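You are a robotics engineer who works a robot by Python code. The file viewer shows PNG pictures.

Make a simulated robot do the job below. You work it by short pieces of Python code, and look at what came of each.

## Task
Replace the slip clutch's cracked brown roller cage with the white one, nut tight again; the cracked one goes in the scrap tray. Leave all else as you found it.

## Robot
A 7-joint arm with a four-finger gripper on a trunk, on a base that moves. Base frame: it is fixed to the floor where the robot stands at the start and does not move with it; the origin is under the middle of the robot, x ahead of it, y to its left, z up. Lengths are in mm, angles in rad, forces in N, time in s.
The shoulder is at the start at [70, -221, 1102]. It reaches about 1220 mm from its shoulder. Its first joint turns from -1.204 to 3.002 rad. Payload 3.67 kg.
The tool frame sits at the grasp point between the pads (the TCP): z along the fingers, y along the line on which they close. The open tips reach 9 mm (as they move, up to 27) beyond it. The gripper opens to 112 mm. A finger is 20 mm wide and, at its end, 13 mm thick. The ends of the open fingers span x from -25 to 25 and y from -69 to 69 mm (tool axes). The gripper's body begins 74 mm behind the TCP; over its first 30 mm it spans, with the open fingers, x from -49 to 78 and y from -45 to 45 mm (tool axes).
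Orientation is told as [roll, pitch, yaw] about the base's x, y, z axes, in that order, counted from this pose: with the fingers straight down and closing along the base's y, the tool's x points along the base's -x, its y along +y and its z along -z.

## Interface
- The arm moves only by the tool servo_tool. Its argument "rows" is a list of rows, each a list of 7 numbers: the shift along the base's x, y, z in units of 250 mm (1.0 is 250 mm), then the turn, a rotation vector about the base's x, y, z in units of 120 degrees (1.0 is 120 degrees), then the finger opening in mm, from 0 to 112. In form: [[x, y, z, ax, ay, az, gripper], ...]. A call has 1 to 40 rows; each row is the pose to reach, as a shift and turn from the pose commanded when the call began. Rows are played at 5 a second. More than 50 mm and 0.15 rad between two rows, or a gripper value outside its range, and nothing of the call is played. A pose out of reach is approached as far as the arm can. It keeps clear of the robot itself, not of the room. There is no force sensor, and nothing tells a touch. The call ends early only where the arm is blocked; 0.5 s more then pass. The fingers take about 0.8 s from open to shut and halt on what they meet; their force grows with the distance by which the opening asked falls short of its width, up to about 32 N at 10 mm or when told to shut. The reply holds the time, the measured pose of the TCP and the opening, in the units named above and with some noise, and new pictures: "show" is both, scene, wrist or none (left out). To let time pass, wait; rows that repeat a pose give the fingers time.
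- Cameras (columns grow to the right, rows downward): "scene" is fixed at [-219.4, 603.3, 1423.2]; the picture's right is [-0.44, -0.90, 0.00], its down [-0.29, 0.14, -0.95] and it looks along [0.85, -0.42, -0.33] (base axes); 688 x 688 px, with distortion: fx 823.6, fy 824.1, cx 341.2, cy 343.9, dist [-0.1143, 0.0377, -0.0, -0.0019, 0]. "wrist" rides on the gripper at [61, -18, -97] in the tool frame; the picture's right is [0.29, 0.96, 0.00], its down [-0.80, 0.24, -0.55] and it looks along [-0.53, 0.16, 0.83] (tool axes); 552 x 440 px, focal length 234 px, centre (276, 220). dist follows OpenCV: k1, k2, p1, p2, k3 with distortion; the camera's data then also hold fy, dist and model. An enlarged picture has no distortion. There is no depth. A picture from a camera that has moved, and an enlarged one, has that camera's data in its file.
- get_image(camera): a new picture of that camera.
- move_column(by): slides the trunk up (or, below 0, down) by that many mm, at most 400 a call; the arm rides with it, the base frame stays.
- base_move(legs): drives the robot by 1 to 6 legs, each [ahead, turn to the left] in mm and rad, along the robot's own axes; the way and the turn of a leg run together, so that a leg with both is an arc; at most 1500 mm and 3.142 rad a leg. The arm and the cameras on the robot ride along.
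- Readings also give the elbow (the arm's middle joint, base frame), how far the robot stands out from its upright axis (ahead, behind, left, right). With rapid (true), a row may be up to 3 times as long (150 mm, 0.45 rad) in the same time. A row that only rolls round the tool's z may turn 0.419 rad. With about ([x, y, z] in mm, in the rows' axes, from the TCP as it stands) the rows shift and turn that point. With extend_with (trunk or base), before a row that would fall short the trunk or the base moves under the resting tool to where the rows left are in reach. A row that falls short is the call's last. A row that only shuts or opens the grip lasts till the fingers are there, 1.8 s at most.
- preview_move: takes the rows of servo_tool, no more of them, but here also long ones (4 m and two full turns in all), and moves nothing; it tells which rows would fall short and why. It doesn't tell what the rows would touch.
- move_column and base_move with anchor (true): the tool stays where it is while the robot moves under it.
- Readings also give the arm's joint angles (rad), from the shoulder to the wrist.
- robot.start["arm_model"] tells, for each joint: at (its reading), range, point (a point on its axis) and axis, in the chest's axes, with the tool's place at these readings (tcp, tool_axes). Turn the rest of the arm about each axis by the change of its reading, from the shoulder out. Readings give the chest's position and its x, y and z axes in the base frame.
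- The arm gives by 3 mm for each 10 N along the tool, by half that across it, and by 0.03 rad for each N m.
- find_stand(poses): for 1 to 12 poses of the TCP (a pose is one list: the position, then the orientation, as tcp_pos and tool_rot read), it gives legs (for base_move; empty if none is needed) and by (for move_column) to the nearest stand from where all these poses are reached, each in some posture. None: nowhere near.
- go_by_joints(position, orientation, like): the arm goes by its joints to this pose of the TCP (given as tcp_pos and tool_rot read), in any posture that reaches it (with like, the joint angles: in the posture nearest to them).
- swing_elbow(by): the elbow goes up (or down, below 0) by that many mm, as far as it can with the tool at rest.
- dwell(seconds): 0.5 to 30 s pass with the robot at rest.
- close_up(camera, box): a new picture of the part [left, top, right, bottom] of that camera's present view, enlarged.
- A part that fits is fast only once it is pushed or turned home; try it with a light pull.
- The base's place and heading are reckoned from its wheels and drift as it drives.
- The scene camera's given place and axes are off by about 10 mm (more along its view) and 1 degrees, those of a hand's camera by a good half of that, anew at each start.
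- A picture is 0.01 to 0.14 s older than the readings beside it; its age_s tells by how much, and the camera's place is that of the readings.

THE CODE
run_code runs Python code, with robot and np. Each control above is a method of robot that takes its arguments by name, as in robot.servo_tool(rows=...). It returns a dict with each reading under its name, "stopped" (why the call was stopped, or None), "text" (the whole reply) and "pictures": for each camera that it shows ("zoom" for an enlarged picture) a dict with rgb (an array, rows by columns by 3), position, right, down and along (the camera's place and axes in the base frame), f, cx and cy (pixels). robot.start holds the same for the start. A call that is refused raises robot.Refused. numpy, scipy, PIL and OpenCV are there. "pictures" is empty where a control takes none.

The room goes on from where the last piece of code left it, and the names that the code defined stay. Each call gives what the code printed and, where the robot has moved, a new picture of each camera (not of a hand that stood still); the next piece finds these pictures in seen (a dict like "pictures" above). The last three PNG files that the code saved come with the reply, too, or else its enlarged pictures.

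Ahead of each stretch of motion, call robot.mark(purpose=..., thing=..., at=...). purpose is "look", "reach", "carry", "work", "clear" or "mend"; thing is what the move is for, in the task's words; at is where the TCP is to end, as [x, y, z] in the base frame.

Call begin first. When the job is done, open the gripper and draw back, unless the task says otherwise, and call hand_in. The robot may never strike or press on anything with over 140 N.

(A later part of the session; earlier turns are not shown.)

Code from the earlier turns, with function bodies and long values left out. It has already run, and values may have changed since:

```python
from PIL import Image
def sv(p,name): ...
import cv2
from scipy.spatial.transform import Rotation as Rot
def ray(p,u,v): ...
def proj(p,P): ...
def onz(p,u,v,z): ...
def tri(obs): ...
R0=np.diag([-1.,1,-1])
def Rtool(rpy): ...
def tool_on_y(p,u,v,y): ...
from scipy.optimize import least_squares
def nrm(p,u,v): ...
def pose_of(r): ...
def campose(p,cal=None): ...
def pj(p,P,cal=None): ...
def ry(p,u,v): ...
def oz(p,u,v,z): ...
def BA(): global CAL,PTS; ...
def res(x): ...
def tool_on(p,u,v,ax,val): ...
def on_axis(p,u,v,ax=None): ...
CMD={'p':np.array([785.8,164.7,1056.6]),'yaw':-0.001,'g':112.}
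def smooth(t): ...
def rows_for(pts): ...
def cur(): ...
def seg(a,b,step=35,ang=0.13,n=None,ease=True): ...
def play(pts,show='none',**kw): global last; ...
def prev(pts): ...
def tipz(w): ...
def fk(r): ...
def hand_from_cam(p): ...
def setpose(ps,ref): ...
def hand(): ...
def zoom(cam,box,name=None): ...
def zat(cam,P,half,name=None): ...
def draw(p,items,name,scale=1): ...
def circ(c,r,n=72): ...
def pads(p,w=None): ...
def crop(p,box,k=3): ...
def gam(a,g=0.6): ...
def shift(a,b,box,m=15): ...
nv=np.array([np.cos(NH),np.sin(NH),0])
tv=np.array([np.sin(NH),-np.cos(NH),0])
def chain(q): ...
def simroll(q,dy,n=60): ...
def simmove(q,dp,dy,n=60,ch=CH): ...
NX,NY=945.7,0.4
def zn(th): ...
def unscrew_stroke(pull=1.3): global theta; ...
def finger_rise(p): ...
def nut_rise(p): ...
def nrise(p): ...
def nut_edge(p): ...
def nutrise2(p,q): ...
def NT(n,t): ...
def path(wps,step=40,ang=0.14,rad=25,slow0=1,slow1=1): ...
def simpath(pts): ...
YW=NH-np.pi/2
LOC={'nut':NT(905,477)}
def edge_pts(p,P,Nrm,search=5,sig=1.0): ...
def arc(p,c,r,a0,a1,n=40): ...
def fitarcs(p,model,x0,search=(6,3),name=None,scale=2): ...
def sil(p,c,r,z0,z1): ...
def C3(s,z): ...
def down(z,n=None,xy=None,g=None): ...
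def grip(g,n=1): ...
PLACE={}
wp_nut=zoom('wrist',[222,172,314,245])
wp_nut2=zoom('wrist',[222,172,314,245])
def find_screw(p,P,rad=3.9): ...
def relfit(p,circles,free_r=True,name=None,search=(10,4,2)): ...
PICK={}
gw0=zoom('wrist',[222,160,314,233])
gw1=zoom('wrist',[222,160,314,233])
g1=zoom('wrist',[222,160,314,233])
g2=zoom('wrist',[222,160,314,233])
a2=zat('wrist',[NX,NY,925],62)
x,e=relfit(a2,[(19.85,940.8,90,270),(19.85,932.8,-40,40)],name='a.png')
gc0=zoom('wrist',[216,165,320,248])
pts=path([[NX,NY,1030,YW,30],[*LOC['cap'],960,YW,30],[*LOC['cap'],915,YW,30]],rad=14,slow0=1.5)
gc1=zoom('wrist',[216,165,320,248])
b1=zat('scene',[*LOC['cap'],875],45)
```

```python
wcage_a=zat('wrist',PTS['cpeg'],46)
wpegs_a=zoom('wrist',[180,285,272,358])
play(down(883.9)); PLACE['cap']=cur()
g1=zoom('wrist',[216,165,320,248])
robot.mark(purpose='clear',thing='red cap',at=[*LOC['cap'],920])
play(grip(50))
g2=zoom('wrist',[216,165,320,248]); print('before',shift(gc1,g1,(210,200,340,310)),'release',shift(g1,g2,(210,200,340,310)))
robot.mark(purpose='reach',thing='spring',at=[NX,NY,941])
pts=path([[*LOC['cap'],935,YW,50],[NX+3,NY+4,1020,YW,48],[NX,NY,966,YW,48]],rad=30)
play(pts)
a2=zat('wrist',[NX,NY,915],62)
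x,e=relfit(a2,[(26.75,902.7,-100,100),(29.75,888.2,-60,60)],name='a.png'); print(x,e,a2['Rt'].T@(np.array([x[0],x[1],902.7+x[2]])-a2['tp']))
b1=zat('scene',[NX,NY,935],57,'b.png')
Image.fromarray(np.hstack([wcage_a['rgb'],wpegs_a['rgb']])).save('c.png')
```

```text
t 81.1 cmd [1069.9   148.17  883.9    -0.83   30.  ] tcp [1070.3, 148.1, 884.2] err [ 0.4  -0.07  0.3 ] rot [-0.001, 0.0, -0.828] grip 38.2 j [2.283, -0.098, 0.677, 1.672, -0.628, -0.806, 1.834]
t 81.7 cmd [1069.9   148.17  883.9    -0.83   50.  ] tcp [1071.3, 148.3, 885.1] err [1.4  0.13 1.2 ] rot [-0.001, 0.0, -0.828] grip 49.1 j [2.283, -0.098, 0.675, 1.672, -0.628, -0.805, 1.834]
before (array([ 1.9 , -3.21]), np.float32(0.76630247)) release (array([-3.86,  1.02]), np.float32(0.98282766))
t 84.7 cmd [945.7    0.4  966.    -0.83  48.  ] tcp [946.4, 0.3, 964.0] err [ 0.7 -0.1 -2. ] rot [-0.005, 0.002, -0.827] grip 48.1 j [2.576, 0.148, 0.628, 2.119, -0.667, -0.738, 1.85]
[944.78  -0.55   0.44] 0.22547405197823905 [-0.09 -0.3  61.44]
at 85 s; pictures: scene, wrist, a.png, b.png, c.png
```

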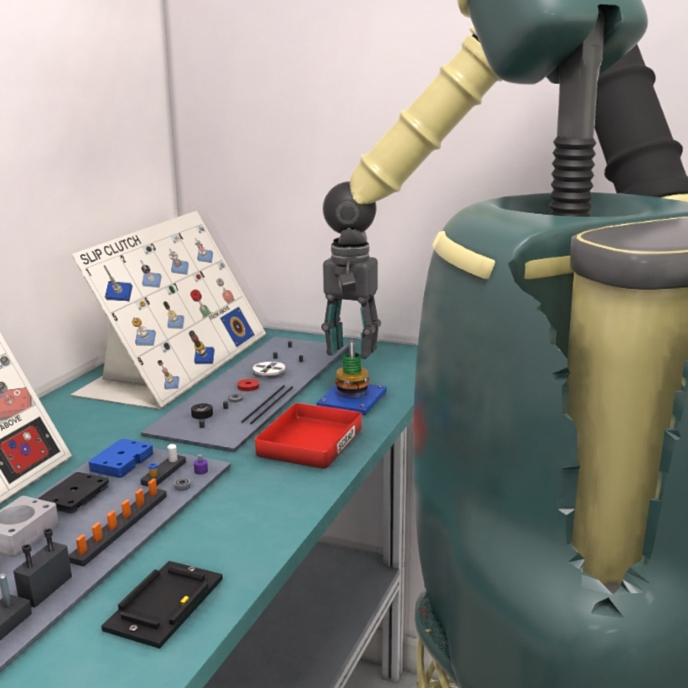

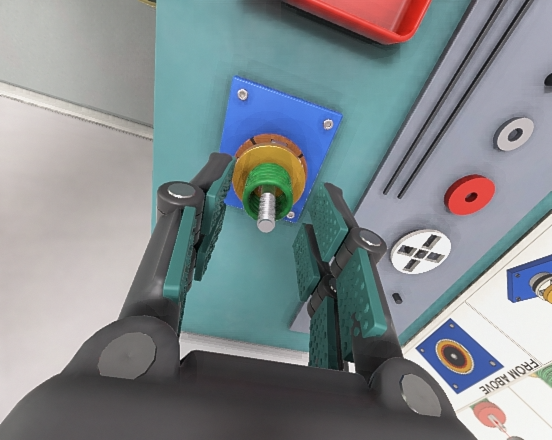

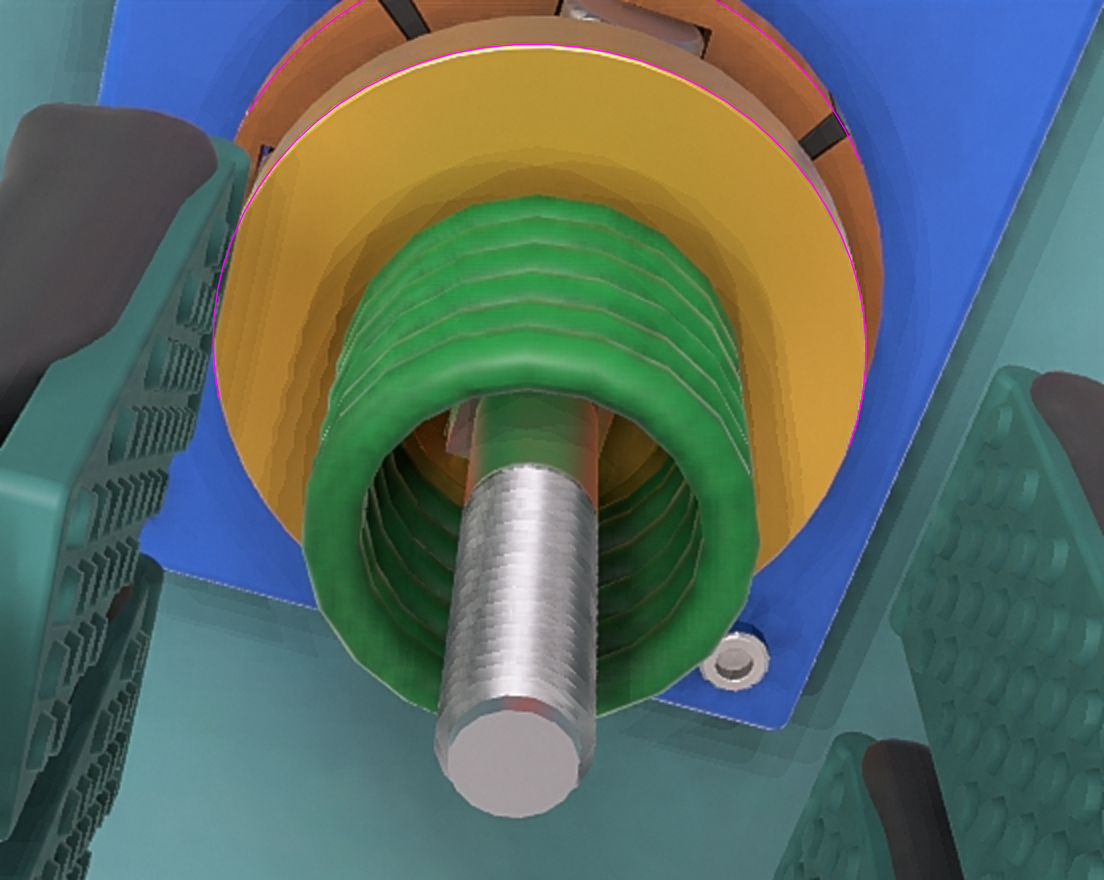

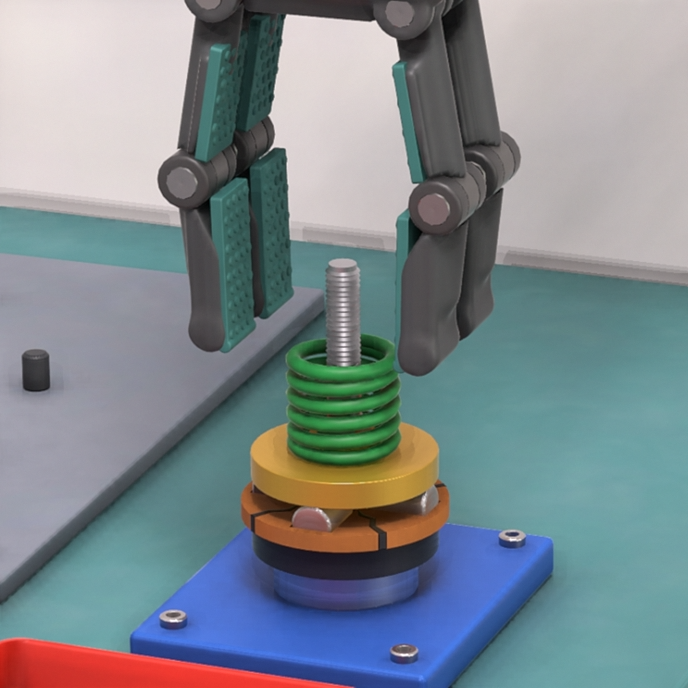

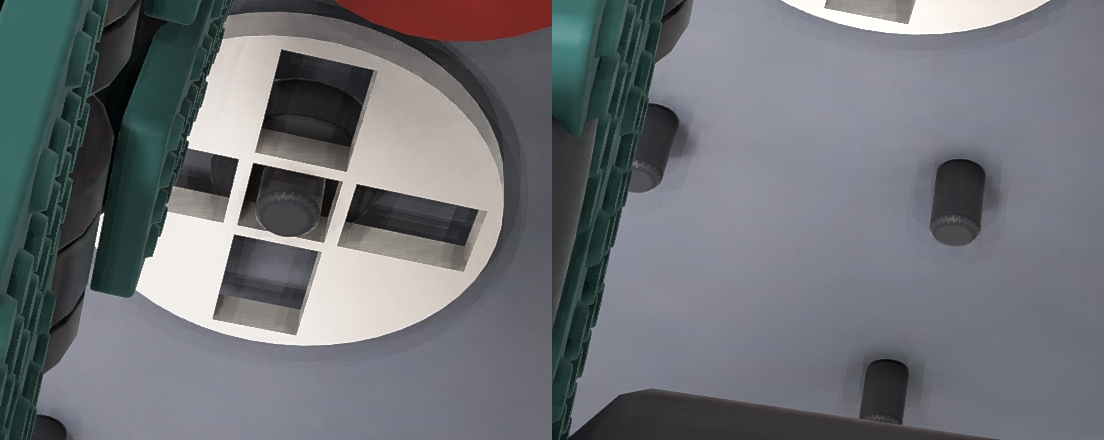

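```python
play(down(940,g=41)+[[NX,NY,940,YW,24]]); PICK['spring']=cur()
gs0=zoom('wrist',[216,175,320,258])
LOC['spring']=PTS['peg4'][:2].copy()
robot.mark(purpose='carry',thing='spring',at=[*LOC['spring'],892.5])
pts=path([[NX,NY,1028,YW,24],[*LOC['spring'],965,YW,24],[*LOC['spring'],912,YW,24]],rad=16,slow0=1.3)
simpath(pts); play(pts)
gs1=zoom('wrist',[216,175,320,258]); b1=zat('scene',[*LOC['spring'],885],45); 
Image.fromarray(np.hstack([gs0['rgb'],gs1['rgb']])).save('a.png')
draw(b1,[(circ([*LOC['spring'],912-37.3],16),(255,255,0)),(circ([*LOC['spring'],857],16),(255,255,0))],'b.png',1.5)
b2=zat('scene',[NX,NY,915],45,'c.png')
```

```text
t 86.2 cmd [945.7    0.4  940.    -0.83  24.  ] tcp [947.4, -0.1, 940.3] err [ 1.7 -0.5  0.3] rot [-0.002, -0.005, -0.826] grip 31.3 j [2.55, 0.126, 0.609, 2.129, -0.7, -0.689, 1.876]
sim rows 15 max elbow t 774 q end [ 2.27  0.11  0.6   1.64 -0.69 -0.89  1.65] j7 1.64 1.87
t 89.7 cmd [1146.79   10.08  912.     -0.83   24.  ] tcp [1147.3, 11.3, 912.0] err [0.51 1.22 0.  ] rot [0.0, 0.003, -0.826] grip 31.3 j [2.274, 0.103, 0.597, 1.634, -0.674, -0.887, 1.642]
at 90 s; pictures: scene, wrist, a.png, b.png, c.png
```

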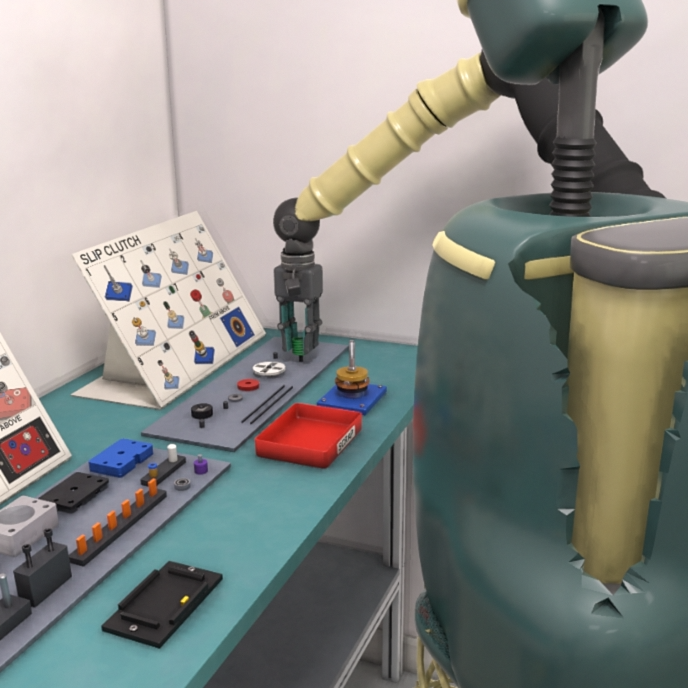

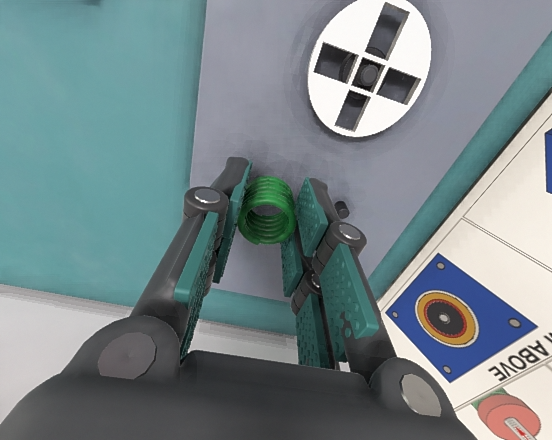

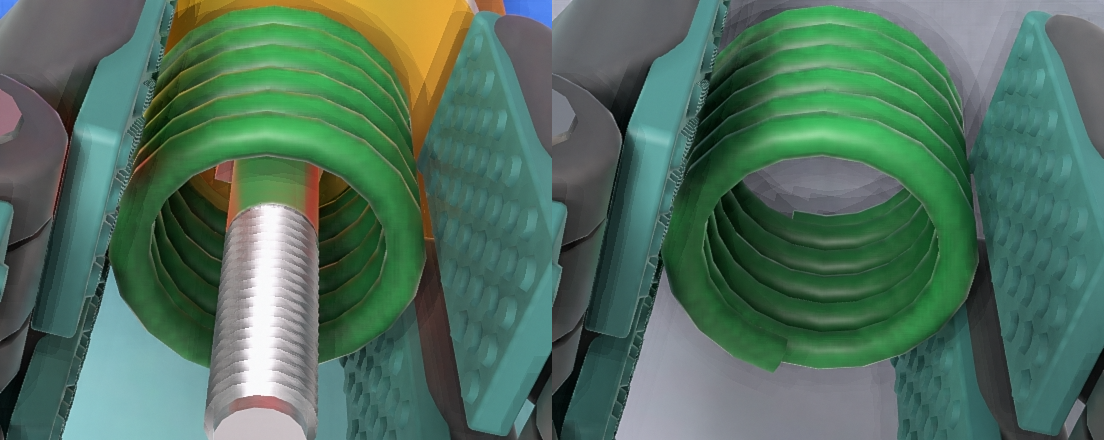

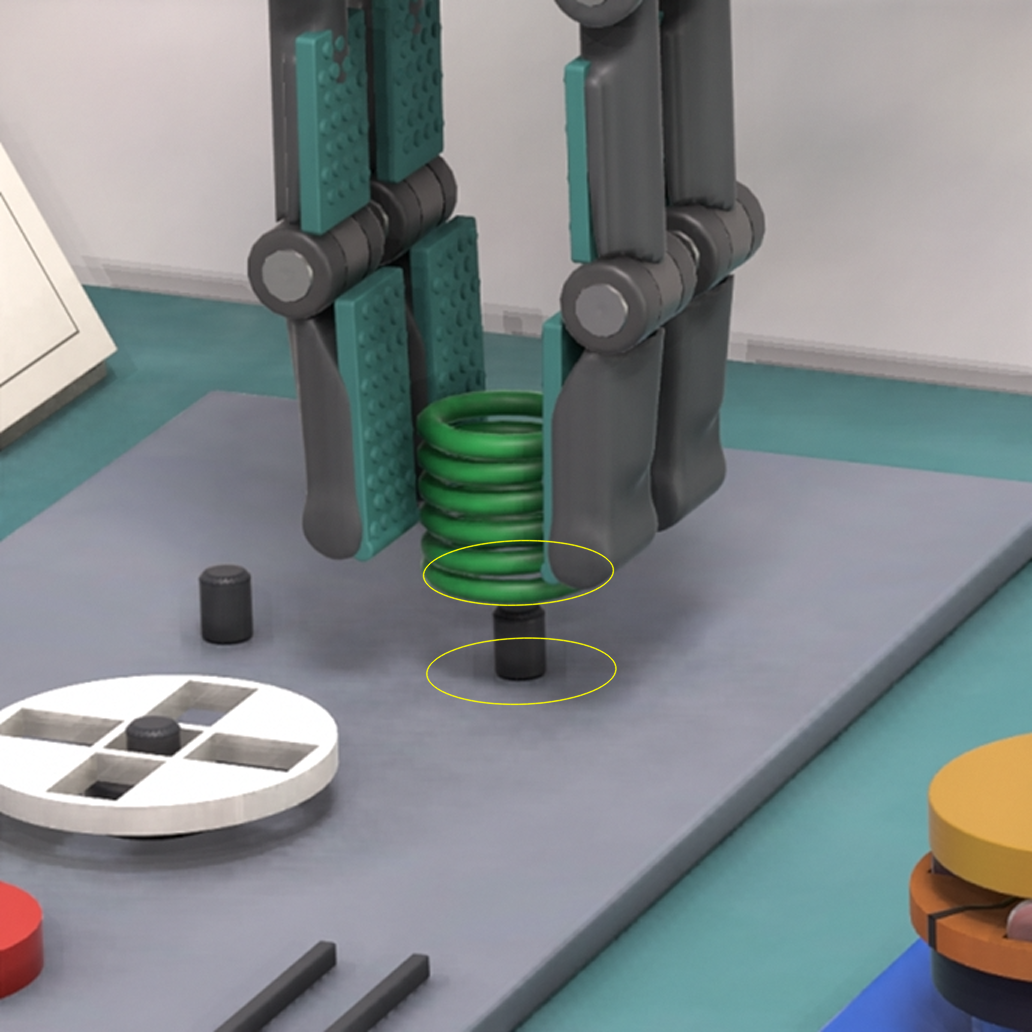

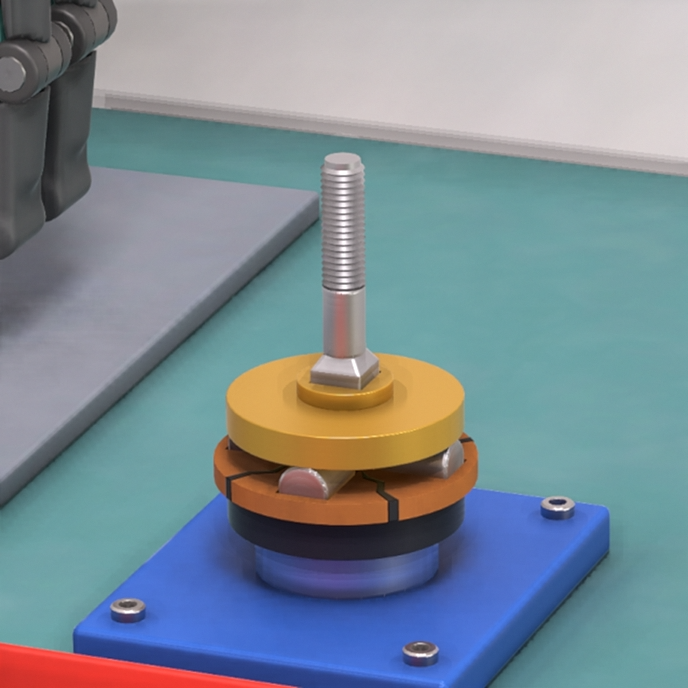

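```python
wcage_b=zoom('wrist',[280,0,460,143],'c.png')
play(down(892.5)); PLACE['spring']=cur()
g1=zoom('wrist',[216,175,320,258])
robot.mark(purpose='clear',thing='spring',at=[*LOC['spring'],940])
play(grip(44))
g2=zoom('wrist',[216,175,320,258]); print('before',shift(gs1,g1,(200,290,340,380)),'release',shift(g1,g2,(200,290,340,380)))
robot.mark(purpose='reach',thing='yellow pressure plate',at=[NX,NY,924])
pts=path([[*LOC['spring'],955,YW,46],[NX+6,NY,1022,YW,68],[NX,NY,940,YW,68]],rad=30)
play(pts)
a2=zat('wrist',[NX,NY,900],70)
x,e=relfit(a2,[(26.75,902.7,-160,160),(29.75,888.2,-60,60)],name='a.png'); print(x,e,a2['Rt'].T@(np.array([x[0],x[1],902.7+x[2]])-a2['tp']))
b1=zat('scene',[NX+40,NY,915],57,'b.png')
```

```text
t 90.7 cmd [1146.79   10.08  892.5    -0.83   24.  ] tcp [1147.6, 11.3, 892.8] err [0.81 1.22 0.3 ] rot [0.002, 0.002, -0.825] grip 30.8 j [2.251, 0.098, 0.59, 1.635, -0.689, -0.862, 1.651]
t 91.3 cmd [1146.79   10.08  892.5    -0.83   44.  ] tcp [1146.6, 10.5, 891.1] err [-0.19  0.42 -1.4 ] rot [0.0, 0.002, -0.836] grip 44.4 j [2.251, 0.096, 0.586, 1.637, -0.688, -0.859, 1.658]
before (array([-0.26,  0.11]), np.float32(0.95807797)) release (array([-3.83, 15.  ]), np.float32(0.8360453))
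t 94.6 cmd [945.7    0.4  940.    -0.83  68.  ] tcp [945.4, 1.0, 940.6] err [-0.3  0.6  0.6] rot [0.002, -0.003, -0.83] grip 67.9 j [2.555, 0.12, 0.604, 2.131, -0.688, -0.681, 1.869]
[944.06   0.19   1.9 ] 0.4347164919693654 [ 1.91 -0.71 34.96]
at 95 s; pictures: scene, wrist, c.png, a.png, b.png
```

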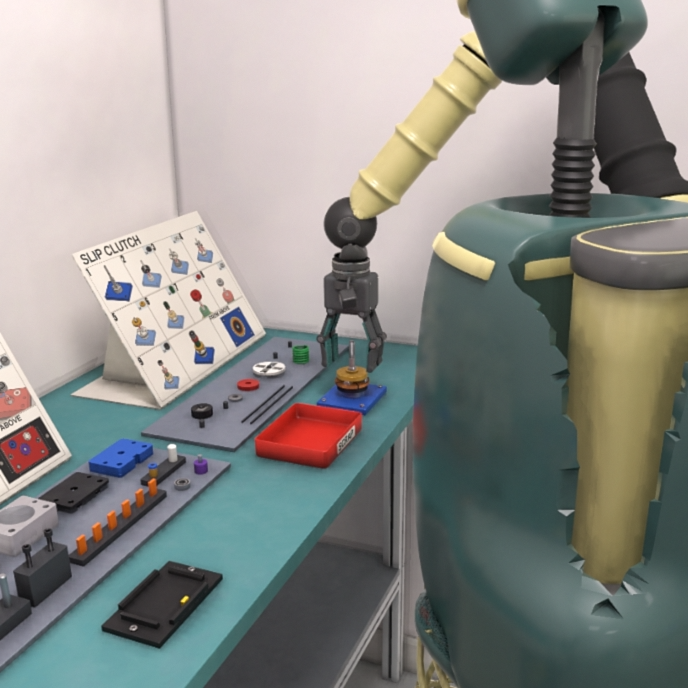

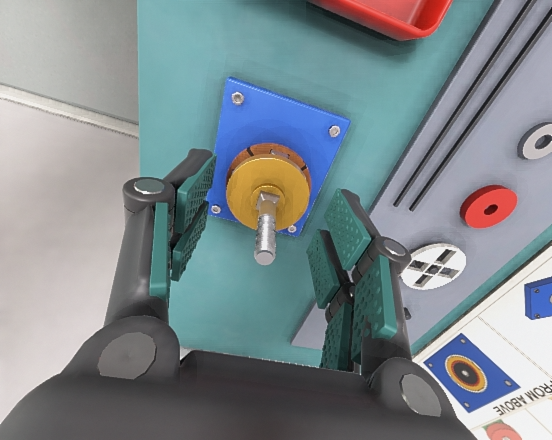

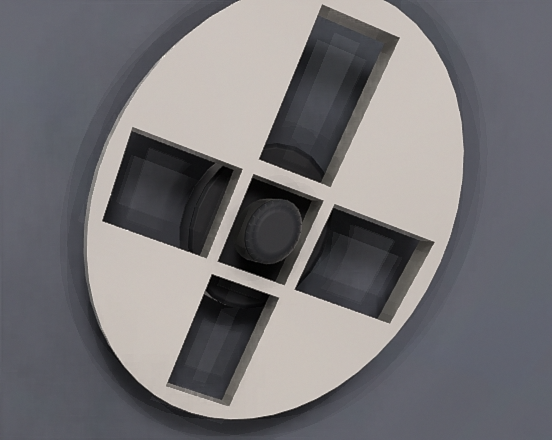

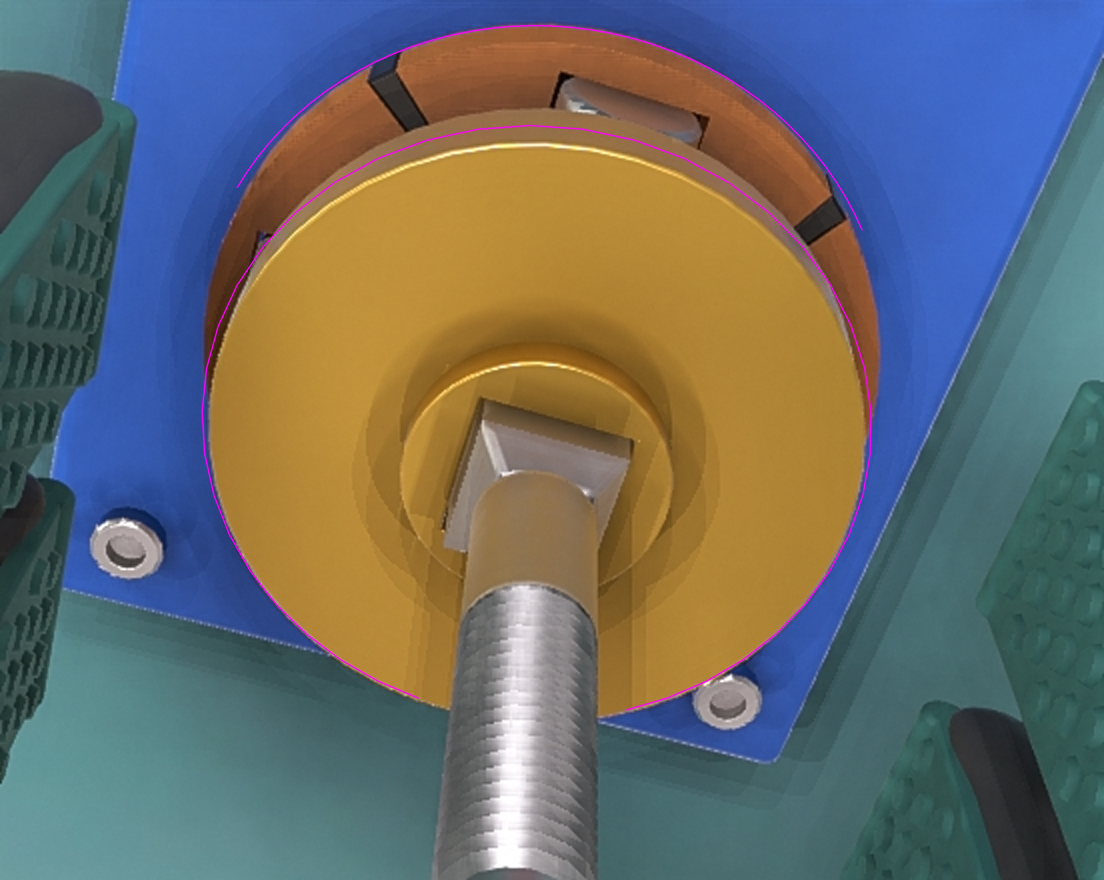

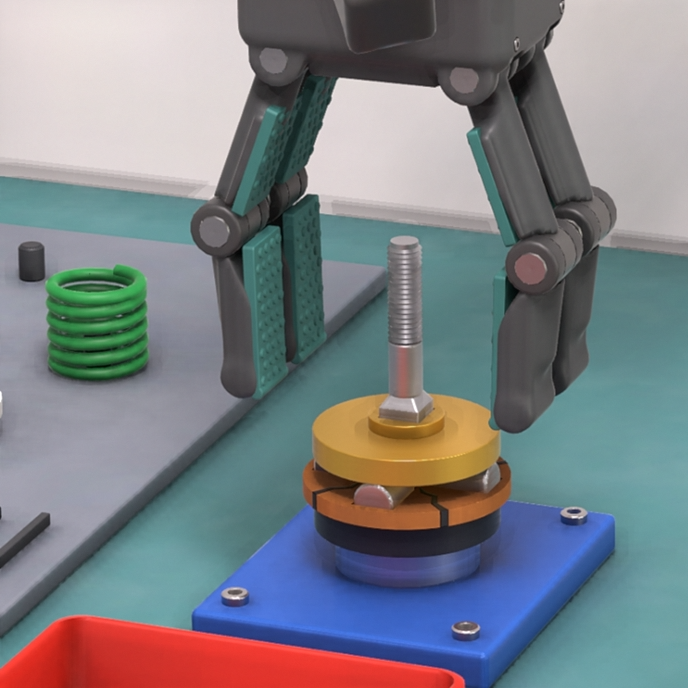

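```python
x,e=relfit(a2,[(26.7,902.7,-160,-90),(26.7,902.7,100,160),(26.7,895.1,-50,50),(29.7,883.2,-50,50),(26.7,902.7,-50,50)],name='a.png',search=(6,3,2)); print(x,e,a2['Rt'].T@(np.array([x[0],x[1],902.7+x[2]])-a2['tp']))
a2x=x.copy()
SCN=['screwL','screwF','screwR','screw4']
scr_imgs=[zat('wrist',PTS[n],46) for n in SCN]
tiles=[]
for n,p in zip(SCN,scr_imgs):
    c=pj(p,PTS[n]).astype(int); tiles.append(crop(p,(c[0]-60,c[1]-60,c[0]+60,c[1]+60),2.5)); print(n,c)
Image.fromarray(np.hstack(tiles)).save('b.png')
```

```text
[945.6   -0.86  -0.09] 0.1333601785111902 [ 0.09 -0.29 36.96]
screwL [276 219]
screwF [276 219]
screwR [275 220]
screw4 [275 220]
at 95 s; pictures: a.png, b.png
```

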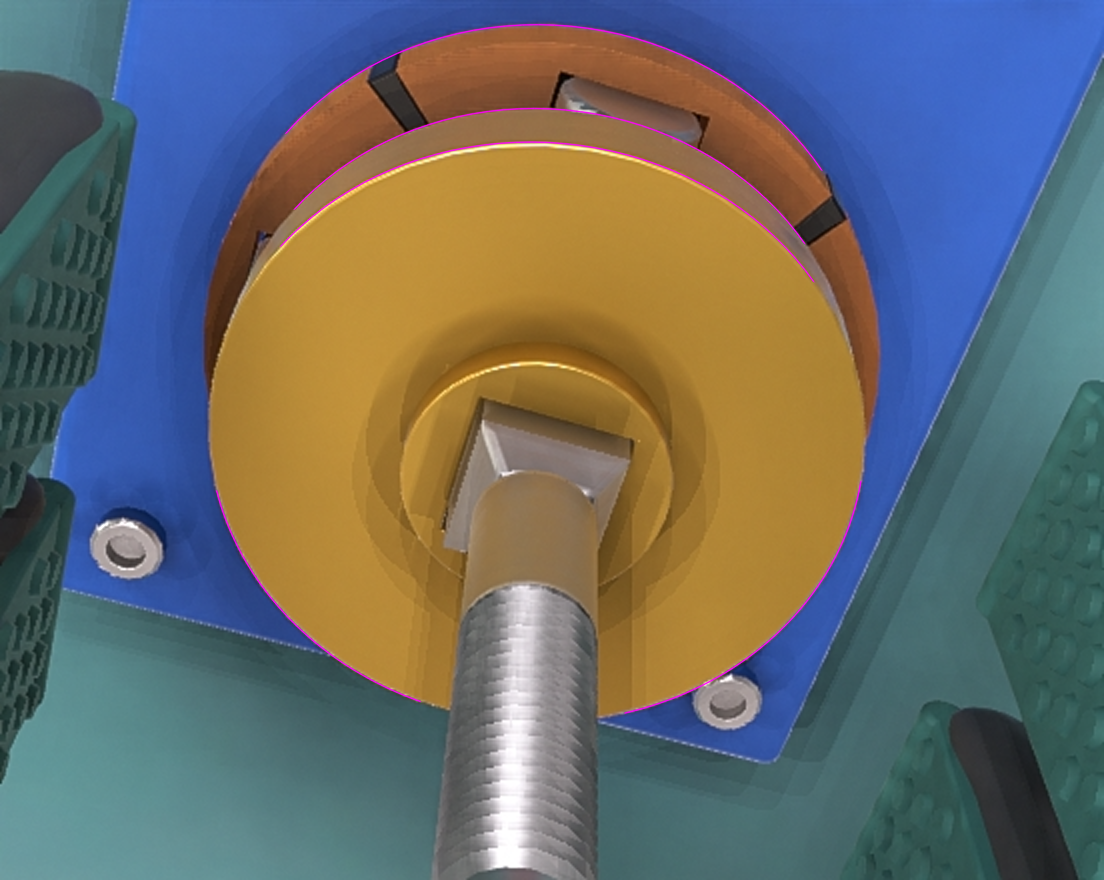

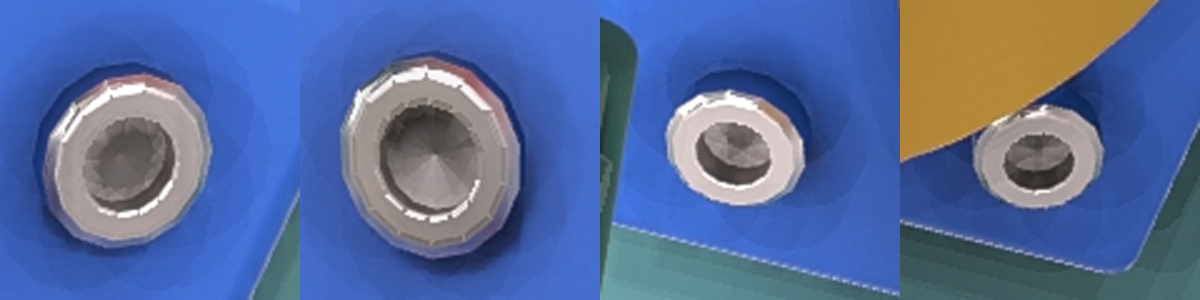

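```python
from scipy import ndimage as ndi
def screw_blob(p,P):
    c=pj(p,P); C,_=campose(p); rp=3.9*p['f']/np.linalg.norm(P-C)
    im=p['rgb'].astype(float); m=(im[...,0]>0.62*im[...,2])&(im[...,2]>0.6*im[...,0])&(im[...,0]>0.7*im[...,1])
    yy,xx=np.mgrid[:im.shape[0],:im.shape[1]]
    m&=np.hypot(xx+.5-c[0],yy+.5-c[1])<rp*2.1
    m=ndi.binary_fill_holes(ndi.binary_closing(m,iterations=2)); m=ndi.binary_opening(m,iterations=3)
    lb,n=ndi.label(m)
    if n==0: return None
    k=np.argmax(ndi.sum(m,lb,range(1,n+1)))+1; mm=lb==k
    uv=pj(p,circ(P,3.85)); A=cv2.contourArea(uv.astype(np.float32))
    return np.array([xx[mm].mean()+.5,yy[mm].mean()+.5]),mm.sum()/A
SZ=864.1
Q=[]
for n,p in zip(SCN,scr_imgs):
    uv,ar=screw_blob(p,PTS[n]); P=oz(p,*uv,SZ+a2x[2]); Q.append(P[:2]-a2x[:2]); print(n,uv,ar,Q[-1],Q[-1]@nv[:2],Q[-1]@tv[:2])
Q=np.array(Q); print(Q.mean(0))
print(np.arctan2(*(Q[0]-Q[1])[::-1]),np.arctan2(*(Q[3]-Q[2])[::-1]),np.arctan2(*(Q[2]-Q[1])[::-1])+np.pi/2,np.arctan2(*(Q[3]-Q[0])[::-1])+np.pi/2)
def rpy(p): return Rot.from_matrix(p['Rt']@R0.T).as_euler('xyz')
print(rpy(a2)*1000)
sq=[oz(a2,483/2,400/2,905.7),oz(a2,633/2,441/2,905.7),oz(a2,443/2,531/2,905.7)]
print([ (q[:2]-a2x[:2]) for q in sq],np.linalg.norm(sq[1]-sq[0]),np.arctan2(*(sq[1]-sq[0])[1::-1]))
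```

```text
screwL [266.84 222.78] 1.010955776621332 [-4.1  56.45] 35.03823816288863 -44.446745404093264
screwF [268.41 221.86] 1.0231408182871986 [-55.7   10.21] -34.24749312770666 -45.09260026035113
screwR [269.11 219.25] 1.031776532219337 [  3.73 -56.27] -35.18809552187715 44.069725723268625
screw4 [269.91 222.3 ] 1.0657445592998522 [ 55.28 -10.04] 34.05168849533757 44.69469022884201
[-0.19  0.08]
0.7306786557844277 0.730974155346396 0.7294510658683045 0.7289332117581296
[   2.08   -2.12 -829.06]
[array([-8.17,  0.19]), array([0.97, 8.45]), array([ 0.18, -9.1 ])] 12.318959262806416 0.7342699878333899
at 95 s; pictures: none, as the robot has not moved
```

```python
CHD=0.730
play(down(923.7,g=62)+[[NX,NY,923.7,YW,44]]); PICK['plate']=cur()
gp0=zoom('wrist',[206,155,330,254]); gp0w=zoom('wrist',[160,50,380,226])
LOC['plate']=NT(838,828)
robot.mark(purpose='carry',thing='yellow pressure plate',at=[*LOC['plate'],885.5])
pts=path([[NX,NY,1020,YW,44],[*LOC['plate'],965,YW,44],[*LOC['plate'],900,YW,44]],rad=16,slow0=1.8)
if simpath(pts)<860: play(pts)
gp1=zoom('wrist',[206,155,330,254]); b1=zat('scene',[*LOC['plate'],880],45); 
Image.fromarray(np.hstack([gp0['rgb'],gp1['rgb']])).save('a.png')
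draw(b1,[(circ([*LOC['plate'],900-28.5],26.7),(255,0,255)),(circ([*LOC['plate'],857],26.7),(255,0,255))],'b.png',1.5)
b2=zat('scene',[NX,NY,890],30,'c.png'); ref_rollers=b2
```

```text
t 96.0 cmd [945.7    0.4  923.7   -0.83  44.  ] tcp [946.5, 1.1, 922.5] err [ 0.8  0.7 -1.2] rot [0.002, -0.003, -0.83] grip 51.8 j [2.529, 0.108, 0.595, 2.135, -0.714, -0.651, 1.89]
sim rows 18 max elbow t 806 q end [ 2.24  0.18  0.56  1.6  -0.72 -0.9   1.58] j7 1.56 1.89
t 99.9 cmd [1177.15  -46.4   900.     -0.83   44.  ] tcp [1177.4, -45.0, 897.9] err [ 0.25  1.4  -2.1 ] rot [0.002, -0.001, -0.83] grip 51.8 j [2.241, 0.169, 0.56, 1.597, -0.705, -0.895, 1.571]
at 100 s; pictures: scene, wrist, a.png, b.png, c.png
```

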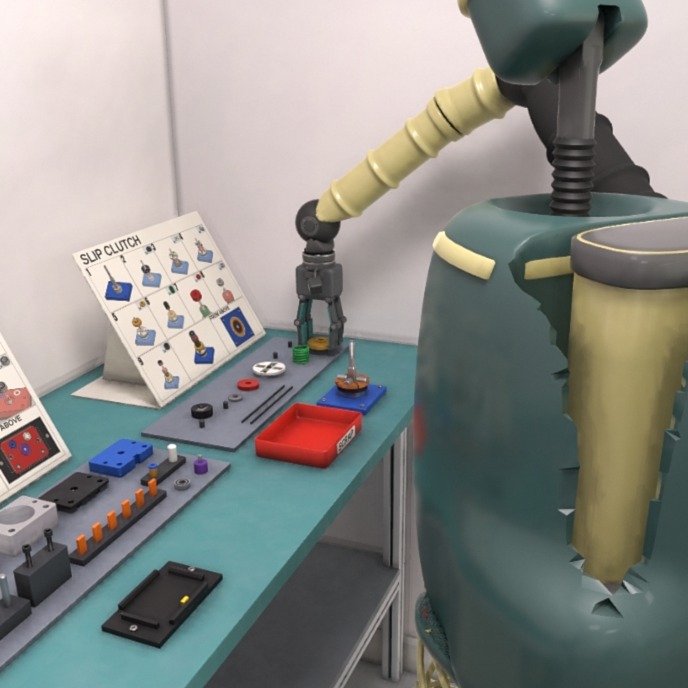

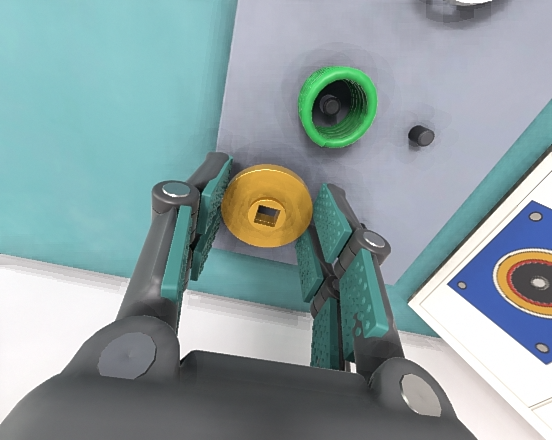

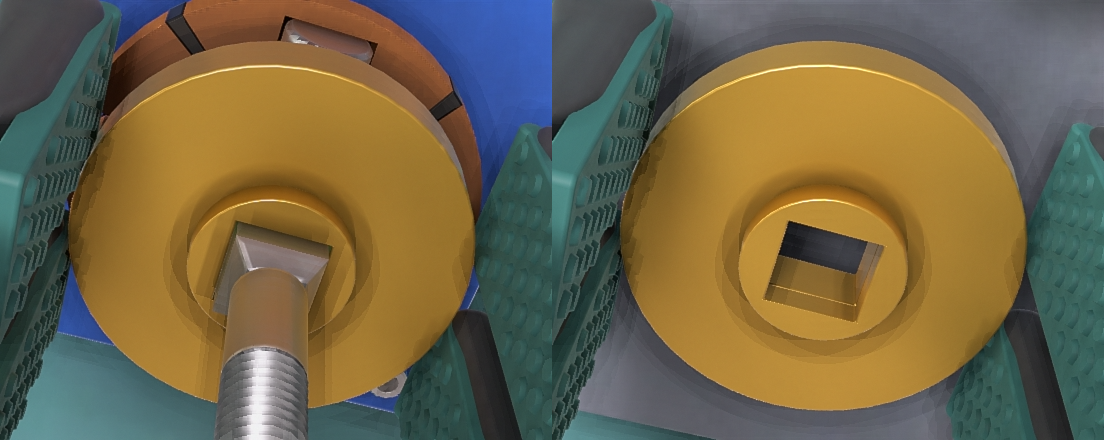

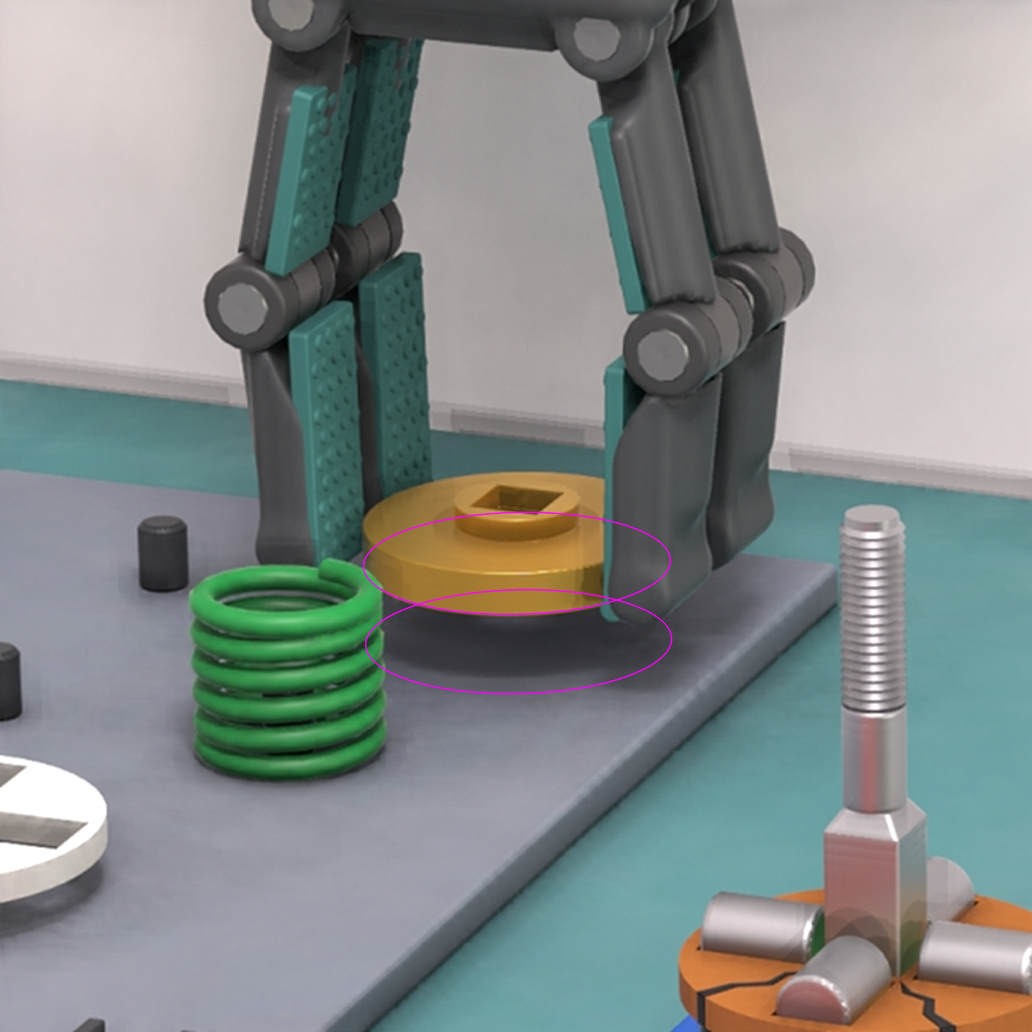

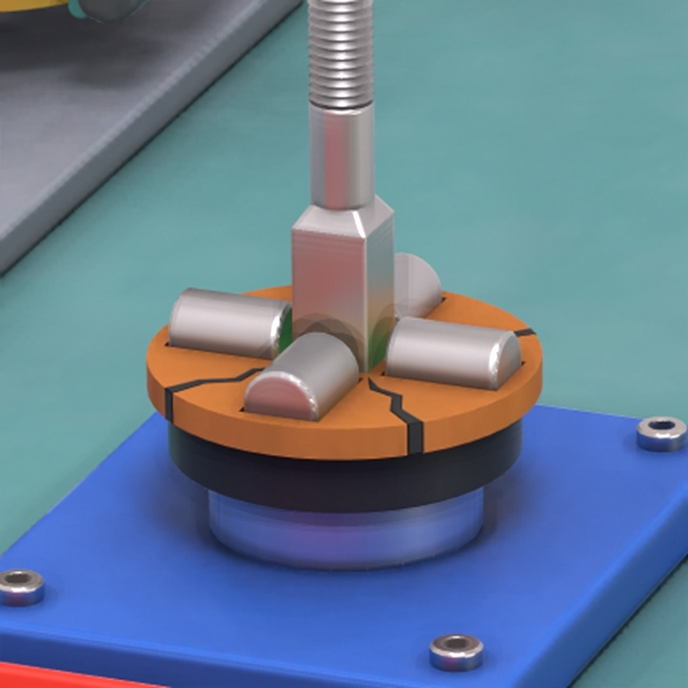

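```python
play(down(885.5)); PLACE['plate']=cur()
g1=zoom('wrist',[206,155,330,254])
robot.mark(purpose='clear',thing='yellow pressure plate',at=[*LOC['plate'],930])
play(grip(64))
g2=zoom('wrist',[206,155,330,254]); print('before',shift(gp1,g1,(190,190,360,345)),'release',shift(g1,g2,(190,190,360,345)))
nc=np.array([np.cos(CHD),np.sin(CHD)]); tc=np.array([np.sin(CHD),-np.cos(CHD)])
YA=-0.842; YB=YA+np.pi/2
RD={'A':-tc,'B':tc,'C':-nc,'D':nc}; RY={'A':YA,'B':YA,'C':YB,'D':YB}
AXcmd=np.array([NX,NY])
def rxy(k): return AXcmd+34.5*RD[k]
robot.mark(purpose='reach',thing='roller 1',at=[*rxy('A'),917])
pts=path([[*LOC['plate'],950,YW,64],[*(rxy('A')+[8,0]),1025,YA,24],[*rxy('A'),934,YA,24]],rad=30)
play(pts)
a2=zat('wrist',[NX,NY,890],62,'a.png')
b1=zat('scene',[NX,NY,905],45,'b.png')
```

```text
t 100.8 cmd [1177.15  -46.4   885.5    -0.83   44.  ] tcp [1178.6, -46.4, 885.7] err [ 1.45 -0.    0.2 ] rot [0.002, -0.004, -0.831] grip 51.8 j [2.227, 0.162, 0.55, 1.597, -0.707, -0.876, 1.573]
t 101.4 cmd [1177.15  -46.4   885.5    -0.83   64.  ] tcp [1178.7, -46.4, 885.3] err [ 1.55 -0.   -0.2 ] rot [0.002, 0.001, -0.827] grip 63.7 j [2.227, 0.162, 0.55, 1.597, -0.707, -0.876, 1.573]
before (array([0.02, 0.07]), np.float32(0.9756253)) release (array([ 0.17, -0.37]), np.float32(0.9816436))
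t 104.9 cmd [922.69  26.11 934.    -0.84  24.  ] tcp [922.7, 26.0, 933.7] err [ 0.01 -0.11 -0.3 ] rot [0.001, 0.001, -0.845] grip 24.7 j [2.562, 0.073, 0.637, 2.155, -0.674, -0.648, 1.936]
at 105 s; pictures: scene, wrist, a.png, b.png
```

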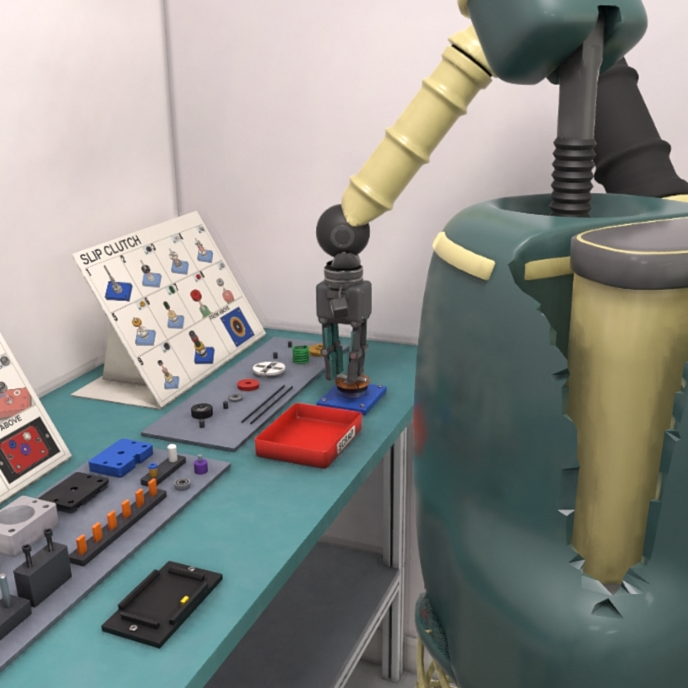

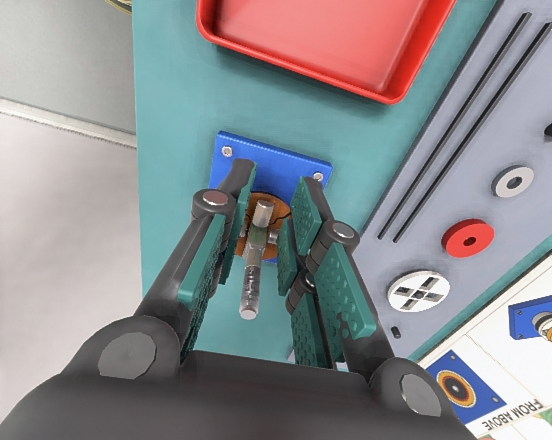

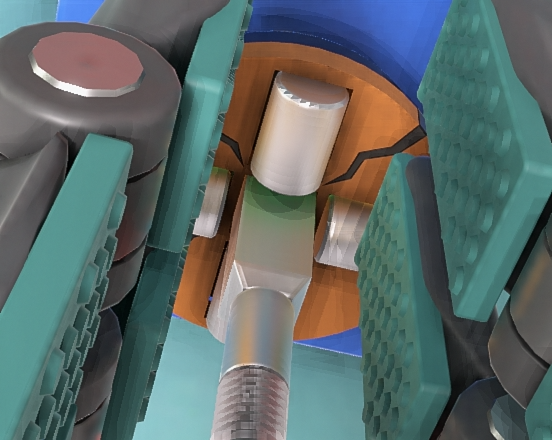

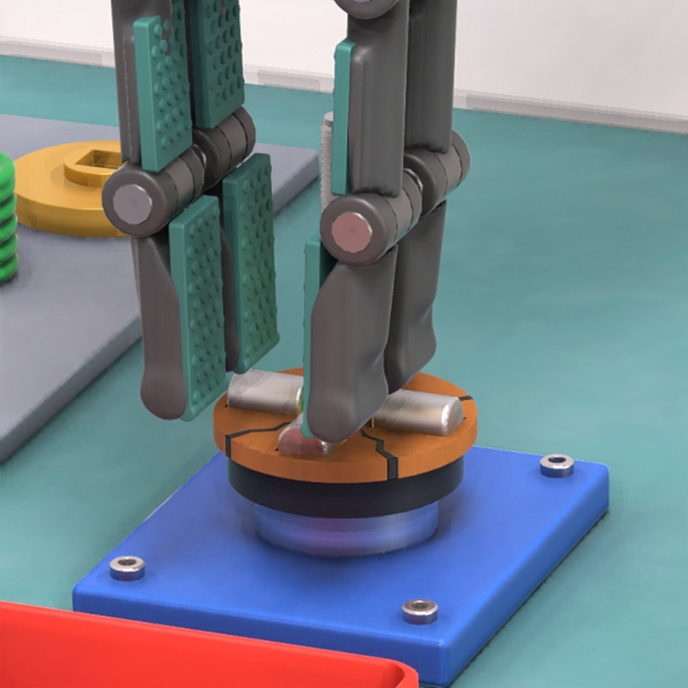

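```python
AXC=np.array([945.6,0.3])
SCR={'screwL':(1,-1),'screwF':(-1,-1),'screwR':(-1,1),'screw4':(1,1)}
SCP={k:np.array([*(AXC+34.63*a*nc+44.58*b*tc),SZ]) for k,(a,b) in SCR.items()}
def locate(verbose=True,use=None):
    obs=[]
    for n,P in SCP.items():
        if use and n not in use: continue
        p=zat('wrist',P,46); c=pj(p,P)
        if not(40<c[0]<510 and 40<c[1]<400): continue
        b=screw_blob(p,P)
        if b is None: continue
        if verbose: print('  ',n,b[0]-c,round(b[1],2))
        if 0.96<b[1]<1.085: obs.append((p,P,b[0]))
    p0=obs[0][0]
    def mod(p,x):
        q=dict(p); q['tp']=p0['tp']+x[:3]; q['Rt']=Rot.from_rotvec(x[3:]).as_matrix()@p0['Rt']; return q
    def f(x):
        return np.concatenate([(pj(mod(p,x),P)-uv)/0.5 for p,P,uv in obs]+[x[:3]/1.5,x[3:]/0.002])
    o=least_squares(f,np.zeros(6),x_scale=[1,1,1,.005,.005,.005]); q=mod(p0,o.x)
    if verbose: print('located',q['tp'],'minus cmd',q['tp']-CMD['p'],'rpy',rpy(q)*1000,'n',len(obs),'res',np.abs(o.fun[:-6]).max().round(2))
    return q['tp'],q['Rt']
def withpose(p,pose):
    q=dict(p); q['tp'],q['Rt']=pose; return q
def roller_model(d,r0=8.5,r1=26.5,z=889.2,c=None,R=6):
    c=AXC if c is None else c
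    d3=np.array([*d,0]); s3=np.array([-d[1],d[0],0]); a=np.linspace(0,2*np.pi,49)[:,None]
    return [(np.array([*c,z])+d3*r+R*np.cos(a)*s3+R*np.sin(a)*np.array([0,0,1]),(255,0,255)) for r in (r0,r1)]
def window_model(d,r0=8.2,r1=26.8,w=6.3,z=888.2,c=None):
    c=AXC if c is None else c
    s=np.array([-d[1],d[0]]); return [(np.array([[*(c+d*r+s*y),z] for r,y in [(r0,-w),(r1,-w),(r1,w),(r0,w),(r0,-w)]]),(0,255,255))]
pose=locate()
a3=withpose(zat('wrist',[*(AXC+12*RD['A']),890],36),pose)
draw(a3,roller_model(RD['A'])+window_model(RD['A'])+[(circ([*AXC,888.2],29.7),(255,255,0))],'a.png',2)
q=withpose(b1,pose); draw(q,pads(q),'b.png',2)
# white cage geometry from the earlier view
def cage_model(c,z,h,r0=8.2,r1=26.8,w=6.3,s=6.3):
    out=[]
    for k in range(4):
        d=np.array([np.cos(h+k*np.pi/2),np.sin(h+k*np.pi/2)]); out+=window_model(d,r0,r1,w,z,c)
    out+=window_model(np.array([np.cos(h),np.sin(h)]),-s,s,s,z,c); return out
cs=[(323,4),(399,38),(331,186),(259,158),(132,127),(243,169),(207,257),(103,221),(334,204),(434,242),(390,323),(296,290),(213,274),(279,296),(230,406),(166,385),(253,174),(324,200),(288,284),(218,261)]
for zc_ in (870.,):
    Pw=np.array([oz(wcage_b,*uv,zc_) for uv in cs]); c0=Pw.mean(0); print(c0)
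    print(np.stack([(Pw-c0)@nv,(Pw-c0)@tv],1))
print(fitarcs(wcage_b,lambda x:[([x[0],x[1],870],x[2],0,360)],[c0[0],c0[1],29.7]))
```

```text
screwL [-13.63  18.31] 2.12
   screwF [-2.11  0.12] 1.0
   screwR [27.77 14.51] 1.24
located [922.96  24.54 932.37] minus cmd [ 0.27 -1.57 -1.63] rpy [   3.14   -1.01 -845.19] n 1 res 0.01
[1114.3    89.02  870.  ]
[[ -6.58 -26.78]
 [  5.94 -26.79]
 [  6.21  -8.29]
 [ -6.51  -8.18]
 [-27.01  -5.95]
 [ -8.22  -6.19]
 [ -8.18   6.33]
 [-26.66   6.68]
 [  7.98  -6.33]
 [ 26.61  -6.55]
 [ 26.82   6.05]
 [  8.52   6.32]
 [ -6.09   8.29]
 [  6.21   7.97]
 [  6.75  26.74]
 [ -6.14  26.84]
 [ -6.4   -6.07]
 [  6.16  -6.33]
 [  6.75   5.92]
 [ -6.16   6.32]]
(array([1114.33,   88.9 ,   29.84]), 0.14457353374808435)
at 105 s; pictures: a.png, b.png
```

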